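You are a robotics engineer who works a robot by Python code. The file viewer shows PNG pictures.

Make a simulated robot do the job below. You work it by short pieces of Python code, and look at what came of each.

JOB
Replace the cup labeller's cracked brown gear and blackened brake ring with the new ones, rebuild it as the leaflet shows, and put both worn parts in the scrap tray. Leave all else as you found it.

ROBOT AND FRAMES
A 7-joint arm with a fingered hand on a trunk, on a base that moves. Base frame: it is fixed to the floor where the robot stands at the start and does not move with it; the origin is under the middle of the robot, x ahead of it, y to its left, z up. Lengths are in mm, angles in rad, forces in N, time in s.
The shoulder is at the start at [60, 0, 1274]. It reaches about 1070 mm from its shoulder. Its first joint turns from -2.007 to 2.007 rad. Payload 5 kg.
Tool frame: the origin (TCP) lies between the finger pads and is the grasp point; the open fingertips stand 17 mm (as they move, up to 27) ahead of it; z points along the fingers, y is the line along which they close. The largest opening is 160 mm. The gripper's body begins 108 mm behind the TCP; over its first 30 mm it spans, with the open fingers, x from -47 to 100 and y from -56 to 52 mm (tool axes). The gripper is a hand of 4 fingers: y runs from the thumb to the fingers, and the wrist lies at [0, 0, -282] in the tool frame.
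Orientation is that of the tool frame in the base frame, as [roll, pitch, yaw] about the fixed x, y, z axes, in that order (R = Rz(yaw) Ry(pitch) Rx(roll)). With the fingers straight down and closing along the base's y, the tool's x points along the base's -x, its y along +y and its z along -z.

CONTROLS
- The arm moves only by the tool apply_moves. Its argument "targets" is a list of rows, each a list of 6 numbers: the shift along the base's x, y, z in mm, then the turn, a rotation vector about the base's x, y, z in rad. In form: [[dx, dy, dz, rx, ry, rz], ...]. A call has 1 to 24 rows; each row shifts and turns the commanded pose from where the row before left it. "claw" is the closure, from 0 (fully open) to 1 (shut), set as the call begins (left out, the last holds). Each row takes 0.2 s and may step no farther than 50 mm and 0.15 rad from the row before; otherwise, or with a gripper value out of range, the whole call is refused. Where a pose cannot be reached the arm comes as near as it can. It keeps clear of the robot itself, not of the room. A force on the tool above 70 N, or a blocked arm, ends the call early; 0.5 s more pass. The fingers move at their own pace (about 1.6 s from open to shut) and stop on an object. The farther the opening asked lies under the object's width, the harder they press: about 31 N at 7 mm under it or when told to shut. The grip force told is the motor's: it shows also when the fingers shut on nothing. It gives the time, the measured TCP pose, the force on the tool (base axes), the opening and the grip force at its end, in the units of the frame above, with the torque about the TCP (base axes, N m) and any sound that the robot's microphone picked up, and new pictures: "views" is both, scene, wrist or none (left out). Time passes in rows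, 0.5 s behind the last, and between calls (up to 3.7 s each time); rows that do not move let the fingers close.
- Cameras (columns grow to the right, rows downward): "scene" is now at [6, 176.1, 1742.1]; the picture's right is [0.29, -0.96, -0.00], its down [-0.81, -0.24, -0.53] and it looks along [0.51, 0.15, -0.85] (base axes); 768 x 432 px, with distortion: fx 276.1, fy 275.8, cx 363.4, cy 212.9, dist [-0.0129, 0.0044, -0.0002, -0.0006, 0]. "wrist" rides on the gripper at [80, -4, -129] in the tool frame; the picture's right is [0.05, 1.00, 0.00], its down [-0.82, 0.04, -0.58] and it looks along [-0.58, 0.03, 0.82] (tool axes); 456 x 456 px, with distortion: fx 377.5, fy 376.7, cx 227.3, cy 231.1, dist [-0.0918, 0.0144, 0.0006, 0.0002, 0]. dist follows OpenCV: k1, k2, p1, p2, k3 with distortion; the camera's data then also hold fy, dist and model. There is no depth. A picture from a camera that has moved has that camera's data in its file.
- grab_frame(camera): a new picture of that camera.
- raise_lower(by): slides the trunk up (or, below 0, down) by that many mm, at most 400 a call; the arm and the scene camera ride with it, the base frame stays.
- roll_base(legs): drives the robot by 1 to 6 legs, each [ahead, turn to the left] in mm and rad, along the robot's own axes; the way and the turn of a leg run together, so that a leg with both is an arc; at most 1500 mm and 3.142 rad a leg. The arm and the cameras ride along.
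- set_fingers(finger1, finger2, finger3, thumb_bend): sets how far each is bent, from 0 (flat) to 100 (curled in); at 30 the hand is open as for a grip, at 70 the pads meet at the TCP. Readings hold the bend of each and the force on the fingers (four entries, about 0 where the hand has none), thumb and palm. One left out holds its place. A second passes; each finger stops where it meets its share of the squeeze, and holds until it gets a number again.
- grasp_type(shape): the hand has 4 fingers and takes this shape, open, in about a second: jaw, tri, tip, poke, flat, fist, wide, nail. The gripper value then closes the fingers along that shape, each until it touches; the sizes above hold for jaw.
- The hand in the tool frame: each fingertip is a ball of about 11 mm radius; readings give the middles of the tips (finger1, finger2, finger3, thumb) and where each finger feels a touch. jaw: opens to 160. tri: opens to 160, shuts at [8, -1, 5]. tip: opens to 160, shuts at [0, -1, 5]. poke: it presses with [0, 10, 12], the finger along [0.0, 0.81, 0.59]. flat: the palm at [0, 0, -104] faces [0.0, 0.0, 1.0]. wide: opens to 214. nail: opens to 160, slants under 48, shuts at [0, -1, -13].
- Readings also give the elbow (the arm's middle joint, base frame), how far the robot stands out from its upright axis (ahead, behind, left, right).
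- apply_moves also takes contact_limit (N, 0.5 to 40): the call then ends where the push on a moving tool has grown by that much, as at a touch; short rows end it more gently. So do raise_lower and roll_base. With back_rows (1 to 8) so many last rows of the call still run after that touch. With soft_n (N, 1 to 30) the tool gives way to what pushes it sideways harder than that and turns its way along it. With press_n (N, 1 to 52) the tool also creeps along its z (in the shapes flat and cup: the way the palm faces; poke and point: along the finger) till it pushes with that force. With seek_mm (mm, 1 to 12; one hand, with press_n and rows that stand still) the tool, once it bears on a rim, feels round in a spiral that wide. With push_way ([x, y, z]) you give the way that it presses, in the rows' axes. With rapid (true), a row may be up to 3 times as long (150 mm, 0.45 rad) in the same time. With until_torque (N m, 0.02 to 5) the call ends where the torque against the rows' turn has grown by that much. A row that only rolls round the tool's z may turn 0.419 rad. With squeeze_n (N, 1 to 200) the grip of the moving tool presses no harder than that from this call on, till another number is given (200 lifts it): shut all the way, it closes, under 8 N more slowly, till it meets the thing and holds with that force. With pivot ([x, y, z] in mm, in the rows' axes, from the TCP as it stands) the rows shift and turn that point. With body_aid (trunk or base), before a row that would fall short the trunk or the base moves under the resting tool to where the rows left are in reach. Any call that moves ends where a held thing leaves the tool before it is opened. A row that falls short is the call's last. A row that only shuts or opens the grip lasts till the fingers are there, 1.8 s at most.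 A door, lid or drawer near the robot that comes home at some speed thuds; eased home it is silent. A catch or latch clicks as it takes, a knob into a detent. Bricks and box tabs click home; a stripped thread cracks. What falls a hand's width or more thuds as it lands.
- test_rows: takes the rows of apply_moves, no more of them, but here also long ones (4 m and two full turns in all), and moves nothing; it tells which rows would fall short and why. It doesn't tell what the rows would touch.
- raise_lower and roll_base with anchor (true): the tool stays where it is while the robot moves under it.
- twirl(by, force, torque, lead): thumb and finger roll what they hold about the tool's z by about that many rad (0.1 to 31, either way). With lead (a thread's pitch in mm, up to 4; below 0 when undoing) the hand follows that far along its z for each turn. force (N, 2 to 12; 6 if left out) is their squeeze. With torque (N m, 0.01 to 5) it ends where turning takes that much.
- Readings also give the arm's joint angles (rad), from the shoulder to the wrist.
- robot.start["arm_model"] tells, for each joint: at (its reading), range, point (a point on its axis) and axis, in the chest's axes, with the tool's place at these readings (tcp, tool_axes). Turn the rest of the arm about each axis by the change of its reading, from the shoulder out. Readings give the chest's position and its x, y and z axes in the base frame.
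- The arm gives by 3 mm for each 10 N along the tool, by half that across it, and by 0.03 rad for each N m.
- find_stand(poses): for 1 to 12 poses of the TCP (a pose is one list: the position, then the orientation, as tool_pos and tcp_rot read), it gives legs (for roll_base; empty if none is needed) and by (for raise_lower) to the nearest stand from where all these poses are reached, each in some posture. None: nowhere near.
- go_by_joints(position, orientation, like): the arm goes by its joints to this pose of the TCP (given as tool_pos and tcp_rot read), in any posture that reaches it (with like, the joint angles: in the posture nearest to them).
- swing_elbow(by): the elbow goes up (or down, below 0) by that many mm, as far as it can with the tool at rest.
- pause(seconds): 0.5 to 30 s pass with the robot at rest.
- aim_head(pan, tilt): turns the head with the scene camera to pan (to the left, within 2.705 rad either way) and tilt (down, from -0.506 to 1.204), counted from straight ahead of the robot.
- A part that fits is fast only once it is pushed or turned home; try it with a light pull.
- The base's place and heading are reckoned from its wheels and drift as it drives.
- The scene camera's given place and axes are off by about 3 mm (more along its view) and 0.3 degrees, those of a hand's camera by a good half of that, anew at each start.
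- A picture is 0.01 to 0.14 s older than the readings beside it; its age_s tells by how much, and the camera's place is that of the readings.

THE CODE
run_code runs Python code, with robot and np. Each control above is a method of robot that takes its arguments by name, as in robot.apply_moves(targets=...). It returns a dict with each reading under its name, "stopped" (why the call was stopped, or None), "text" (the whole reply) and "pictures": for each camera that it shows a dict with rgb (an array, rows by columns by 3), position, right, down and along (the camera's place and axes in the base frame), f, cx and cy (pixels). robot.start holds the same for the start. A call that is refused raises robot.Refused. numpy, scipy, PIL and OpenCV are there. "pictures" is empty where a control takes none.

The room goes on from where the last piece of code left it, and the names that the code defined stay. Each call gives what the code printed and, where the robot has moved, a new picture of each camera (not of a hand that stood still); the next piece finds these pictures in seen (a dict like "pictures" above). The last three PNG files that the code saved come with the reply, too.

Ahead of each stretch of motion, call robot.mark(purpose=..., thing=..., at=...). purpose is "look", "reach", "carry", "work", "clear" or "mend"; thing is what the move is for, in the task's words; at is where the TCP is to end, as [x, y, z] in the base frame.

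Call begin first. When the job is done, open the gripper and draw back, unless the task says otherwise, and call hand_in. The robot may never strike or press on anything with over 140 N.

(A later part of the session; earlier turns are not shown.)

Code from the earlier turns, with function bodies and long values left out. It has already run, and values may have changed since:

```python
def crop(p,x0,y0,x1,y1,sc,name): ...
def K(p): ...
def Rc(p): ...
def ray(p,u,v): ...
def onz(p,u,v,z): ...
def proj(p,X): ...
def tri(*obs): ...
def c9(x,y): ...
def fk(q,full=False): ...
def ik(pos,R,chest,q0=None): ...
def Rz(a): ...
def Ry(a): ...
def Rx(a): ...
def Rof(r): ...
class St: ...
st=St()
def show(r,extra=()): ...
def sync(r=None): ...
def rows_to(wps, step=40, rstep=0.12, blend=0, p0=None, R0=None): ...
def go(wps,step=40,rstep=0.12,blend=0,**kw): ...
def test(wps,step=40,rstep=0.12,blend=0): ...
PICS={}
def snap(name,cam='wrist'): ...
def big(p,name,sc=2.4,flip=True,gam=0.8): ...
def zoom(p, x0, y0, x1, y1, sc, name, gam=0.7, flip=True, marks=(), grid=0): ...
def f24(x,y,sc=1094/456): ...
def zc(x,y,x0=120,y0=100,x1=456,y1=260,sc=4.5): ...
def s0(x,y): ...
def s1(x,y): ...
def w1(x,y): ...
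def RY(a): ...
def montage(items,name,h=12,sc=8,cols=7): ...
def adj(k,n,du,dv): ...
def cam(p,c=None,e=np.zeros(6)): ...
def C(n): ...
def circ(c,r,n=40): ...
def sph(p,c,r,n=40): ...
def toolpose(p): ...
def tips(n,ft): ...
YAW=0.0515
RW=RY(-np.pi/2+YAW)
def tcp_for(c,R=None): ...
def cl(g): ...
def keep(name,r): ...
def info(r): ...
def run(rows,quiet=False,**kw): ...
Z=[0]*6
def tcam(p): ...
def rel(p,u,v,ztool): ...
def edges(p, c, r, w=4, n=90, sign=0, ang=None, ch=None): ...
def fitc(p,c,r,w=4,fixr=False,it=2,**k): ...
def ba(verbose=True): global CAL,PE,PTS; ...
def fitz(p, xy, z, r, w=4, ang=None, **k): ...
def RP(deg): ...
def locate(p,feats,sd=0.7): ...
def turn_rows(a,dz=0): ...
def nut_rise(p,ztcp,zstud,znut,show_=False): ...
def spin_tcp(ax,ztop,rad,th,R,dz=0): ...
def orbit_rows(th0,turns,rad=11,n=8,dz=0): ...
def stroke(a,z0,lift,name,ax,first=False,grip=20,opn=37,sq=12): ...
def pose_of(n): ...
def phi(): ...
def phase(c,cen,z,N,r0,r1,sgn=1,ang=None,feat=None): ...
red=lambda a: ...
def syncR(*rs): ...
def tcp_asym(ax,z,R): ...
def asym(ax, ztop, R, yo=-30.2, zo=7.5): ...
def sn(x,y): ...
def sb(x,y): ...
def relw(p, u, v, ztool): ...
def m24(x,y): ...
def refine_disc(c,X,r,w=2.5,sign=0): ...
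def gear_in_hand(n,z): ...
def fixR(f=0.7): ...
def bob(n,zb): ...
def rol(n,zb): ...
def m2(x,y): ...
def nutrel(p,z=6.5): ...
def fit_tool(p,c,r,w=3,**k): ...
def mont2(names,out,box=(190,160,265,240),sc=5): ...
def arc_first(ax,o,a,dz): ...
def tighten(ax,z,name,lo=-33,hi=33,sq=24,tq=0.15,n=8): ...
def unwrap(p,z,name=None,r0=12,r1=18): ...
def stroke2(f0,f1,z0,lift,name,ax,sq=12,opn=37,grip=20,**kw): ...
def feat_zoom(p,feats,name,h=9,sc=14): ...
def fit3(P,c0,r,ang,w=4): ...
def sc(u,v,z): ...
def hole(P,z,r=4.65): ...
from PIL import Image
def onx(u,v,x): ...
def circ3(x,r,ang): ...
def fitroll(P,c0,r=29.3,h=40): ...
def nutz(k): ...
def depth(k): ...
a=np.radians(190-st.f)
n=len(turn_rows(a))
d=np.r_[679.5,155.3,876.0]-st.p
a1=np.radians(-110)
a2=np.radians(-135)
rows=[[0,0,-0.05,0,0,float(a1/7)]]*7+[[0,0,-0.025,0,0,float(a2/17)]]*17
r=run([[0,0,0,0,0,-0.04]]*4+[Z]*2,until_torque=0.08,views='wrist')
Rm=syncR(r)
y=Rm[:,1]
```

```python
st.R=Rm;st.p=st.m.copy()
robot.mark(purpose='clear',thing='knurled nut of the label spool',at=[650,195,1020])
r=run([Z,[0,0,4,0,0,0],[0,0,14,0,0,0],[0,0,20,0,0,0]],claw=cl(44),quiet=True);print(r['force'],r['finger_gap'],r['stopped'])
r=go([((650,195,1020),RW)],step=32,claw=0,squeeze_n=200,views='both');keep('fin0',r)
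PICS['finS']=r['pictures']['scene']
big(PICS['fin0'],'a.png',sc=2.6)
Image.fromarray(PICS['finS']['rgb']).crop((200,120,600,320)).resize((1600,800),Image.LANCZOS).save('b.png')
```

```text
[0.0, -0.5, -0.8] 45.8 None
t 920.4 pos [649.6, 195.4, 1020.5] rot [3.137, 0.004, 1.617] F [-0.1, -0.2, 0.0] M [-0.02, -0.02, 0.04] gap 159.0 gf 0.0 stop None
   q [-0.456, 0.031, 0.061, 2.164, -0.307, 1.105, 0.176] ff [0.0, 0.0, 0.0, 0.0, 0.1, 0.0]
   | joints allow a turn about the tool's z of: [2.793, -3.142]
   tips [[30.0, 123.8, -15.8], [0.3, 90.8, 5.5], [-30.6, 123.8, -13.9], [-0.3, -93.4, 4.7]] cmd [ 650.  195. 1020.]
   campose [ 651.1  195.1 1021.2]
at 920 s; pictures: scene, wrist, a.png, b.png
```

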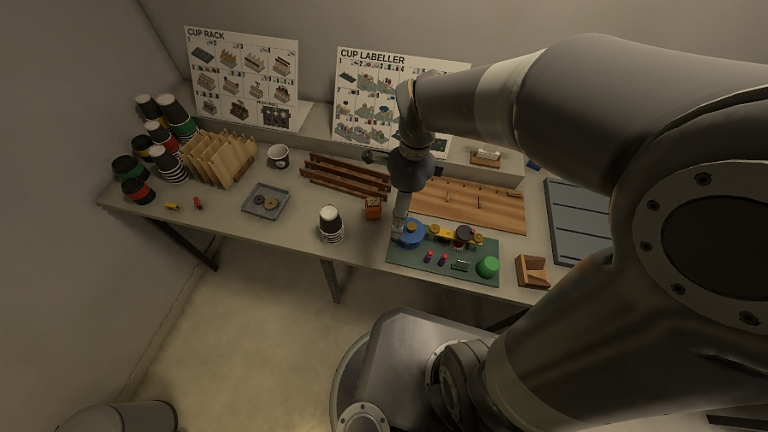

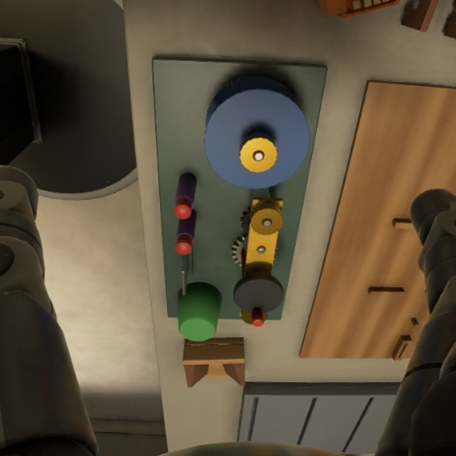

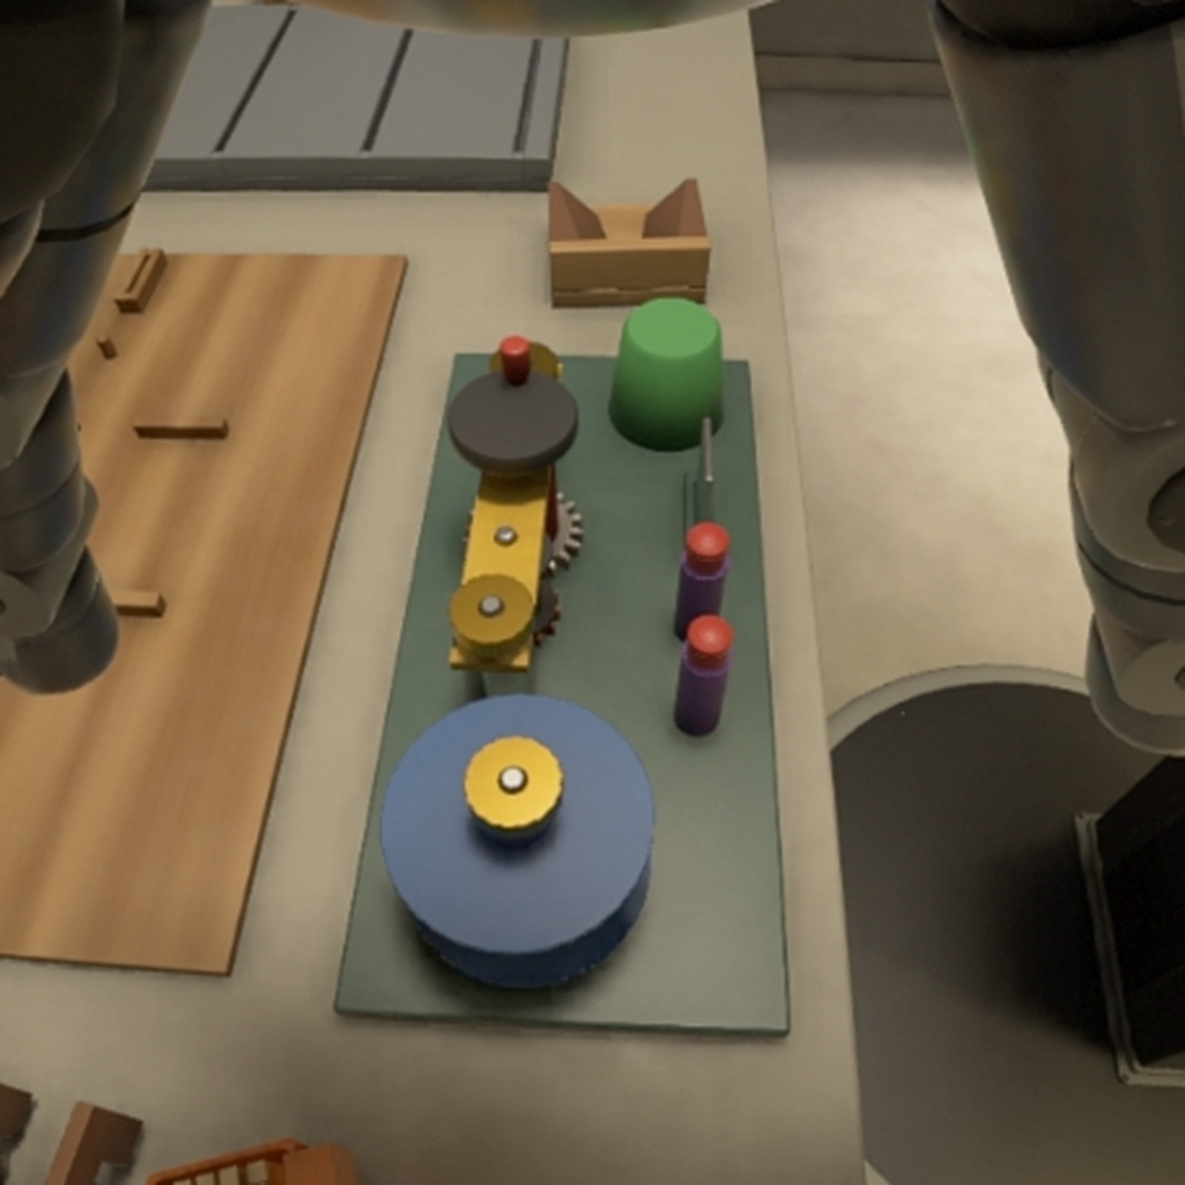

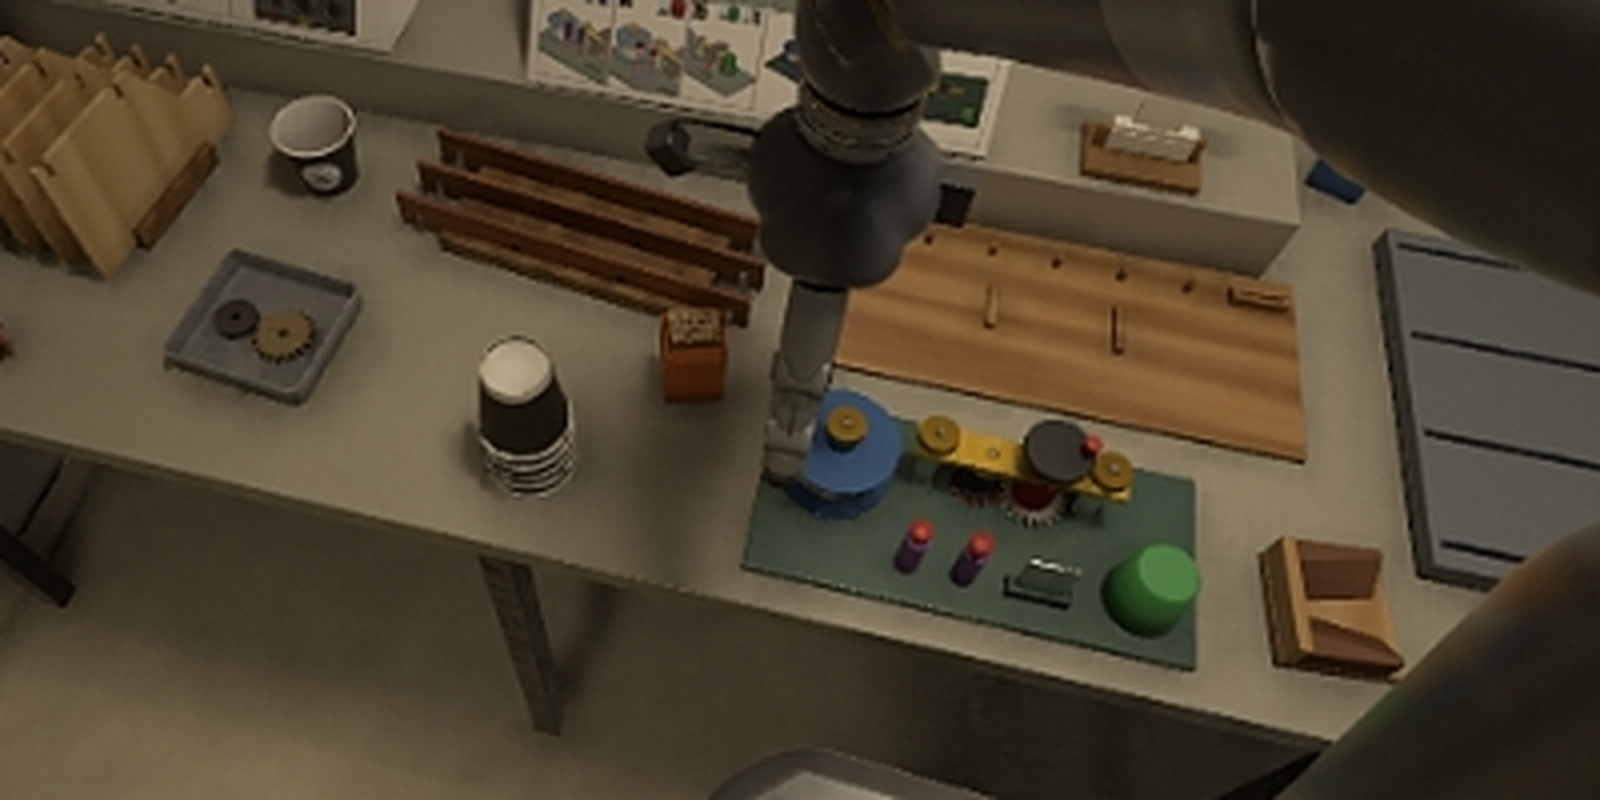

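```python
S0=robot.start['pictures']['scene'];S1=PICS['finS']
def rect(p,z=783,x0=540,x1=1080,y0=-420,y1=1050,s=1.05):
    import cv2
    ys=np.arange(y1,y0,-1/s);xs=np.arange(x1,x0,-1/s)
    Y,X=np.meshgrid(ys,xs);uv=proj(p,np.c_[X.ravel(),Y.ravel(),np.full(X.size,z)]).reshape(X.shape+(2,)).astype(np.float32)
    return cv2.remap(p['rgb'],uv[...,0],uv[...,1],cv2.INTER_CUBIC)
A_=rect(S0);B_=rect(S1)
Image.fromarray((255*(np.vstack([A_,B_])/255.)**0.8).astype(np.uint8)).save('a.png')
for k in ('lab0','lab1','lab2'):
    print(k,PICS[k]['rgb'].shape,PICS[k]['position'])
big(PICS['lab1'],'b.png',sc=2.4,flip=False)
```

```text
lab0 (456, 456, 3) [ 550.1    7.3 1103.2]
lab1 (456, 456, 3) [ 722.8  232.1 1112.9]
lab2 (456, 456, 3) [ 701.3  165.4 1073.3]
at 920 s; pictures: a.png, b.png
```

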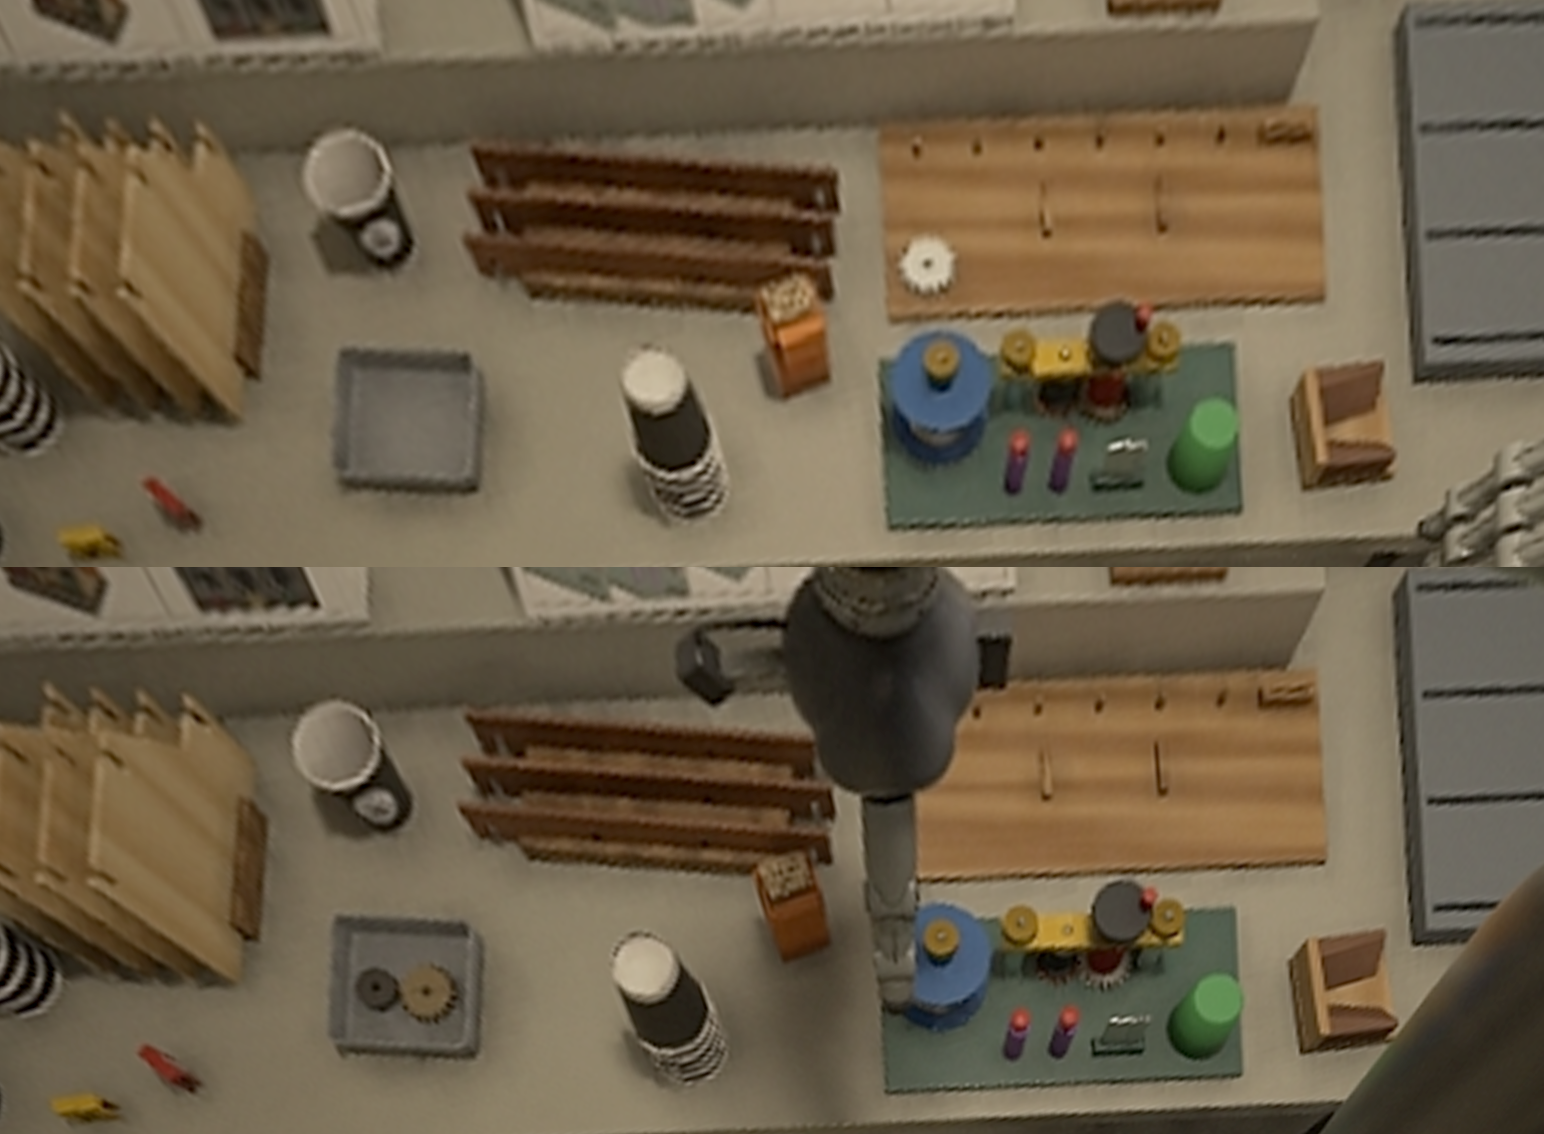

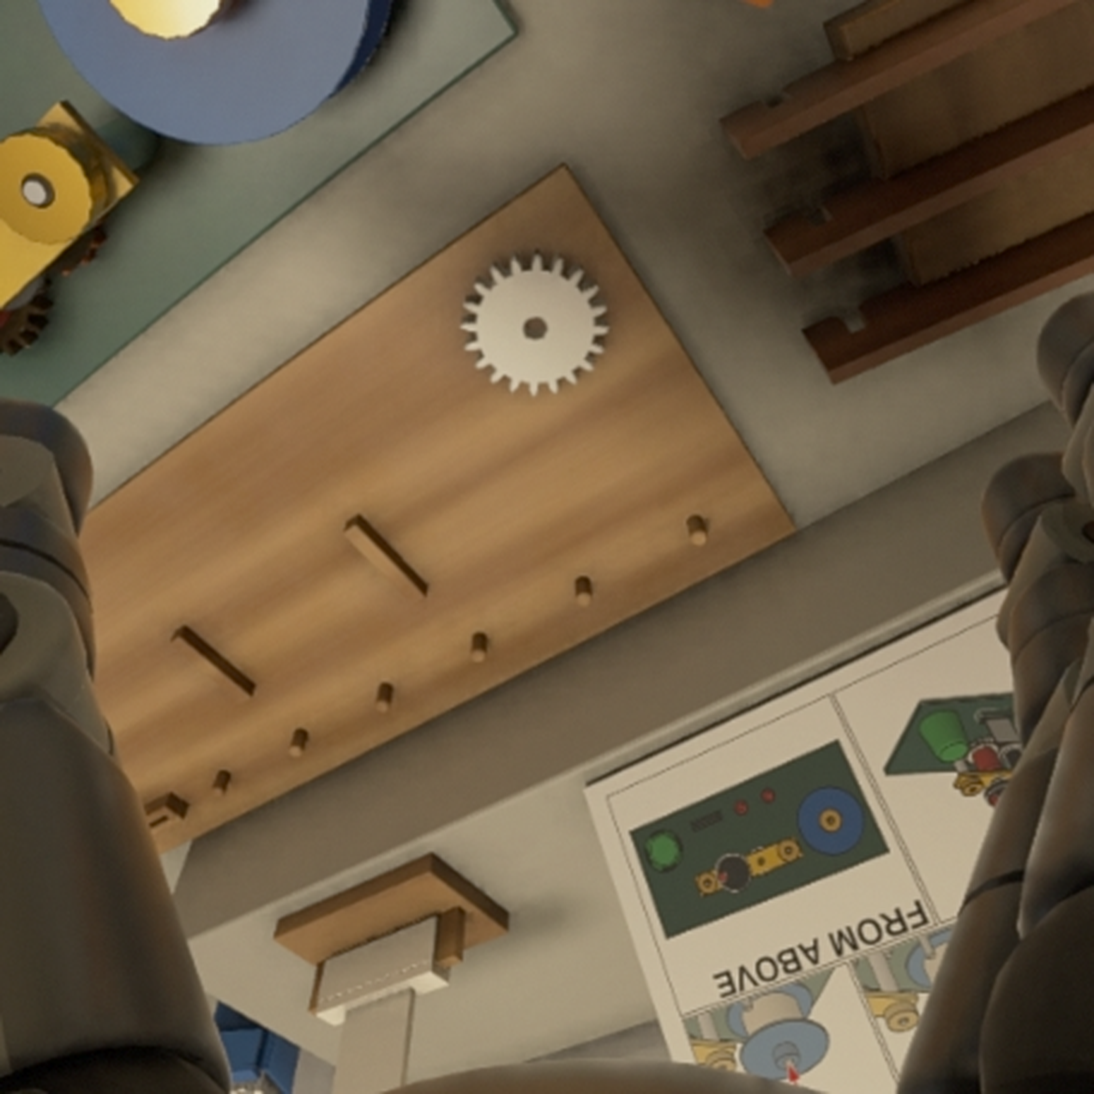

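Request:
hand_in()

```text
Handed in.
```

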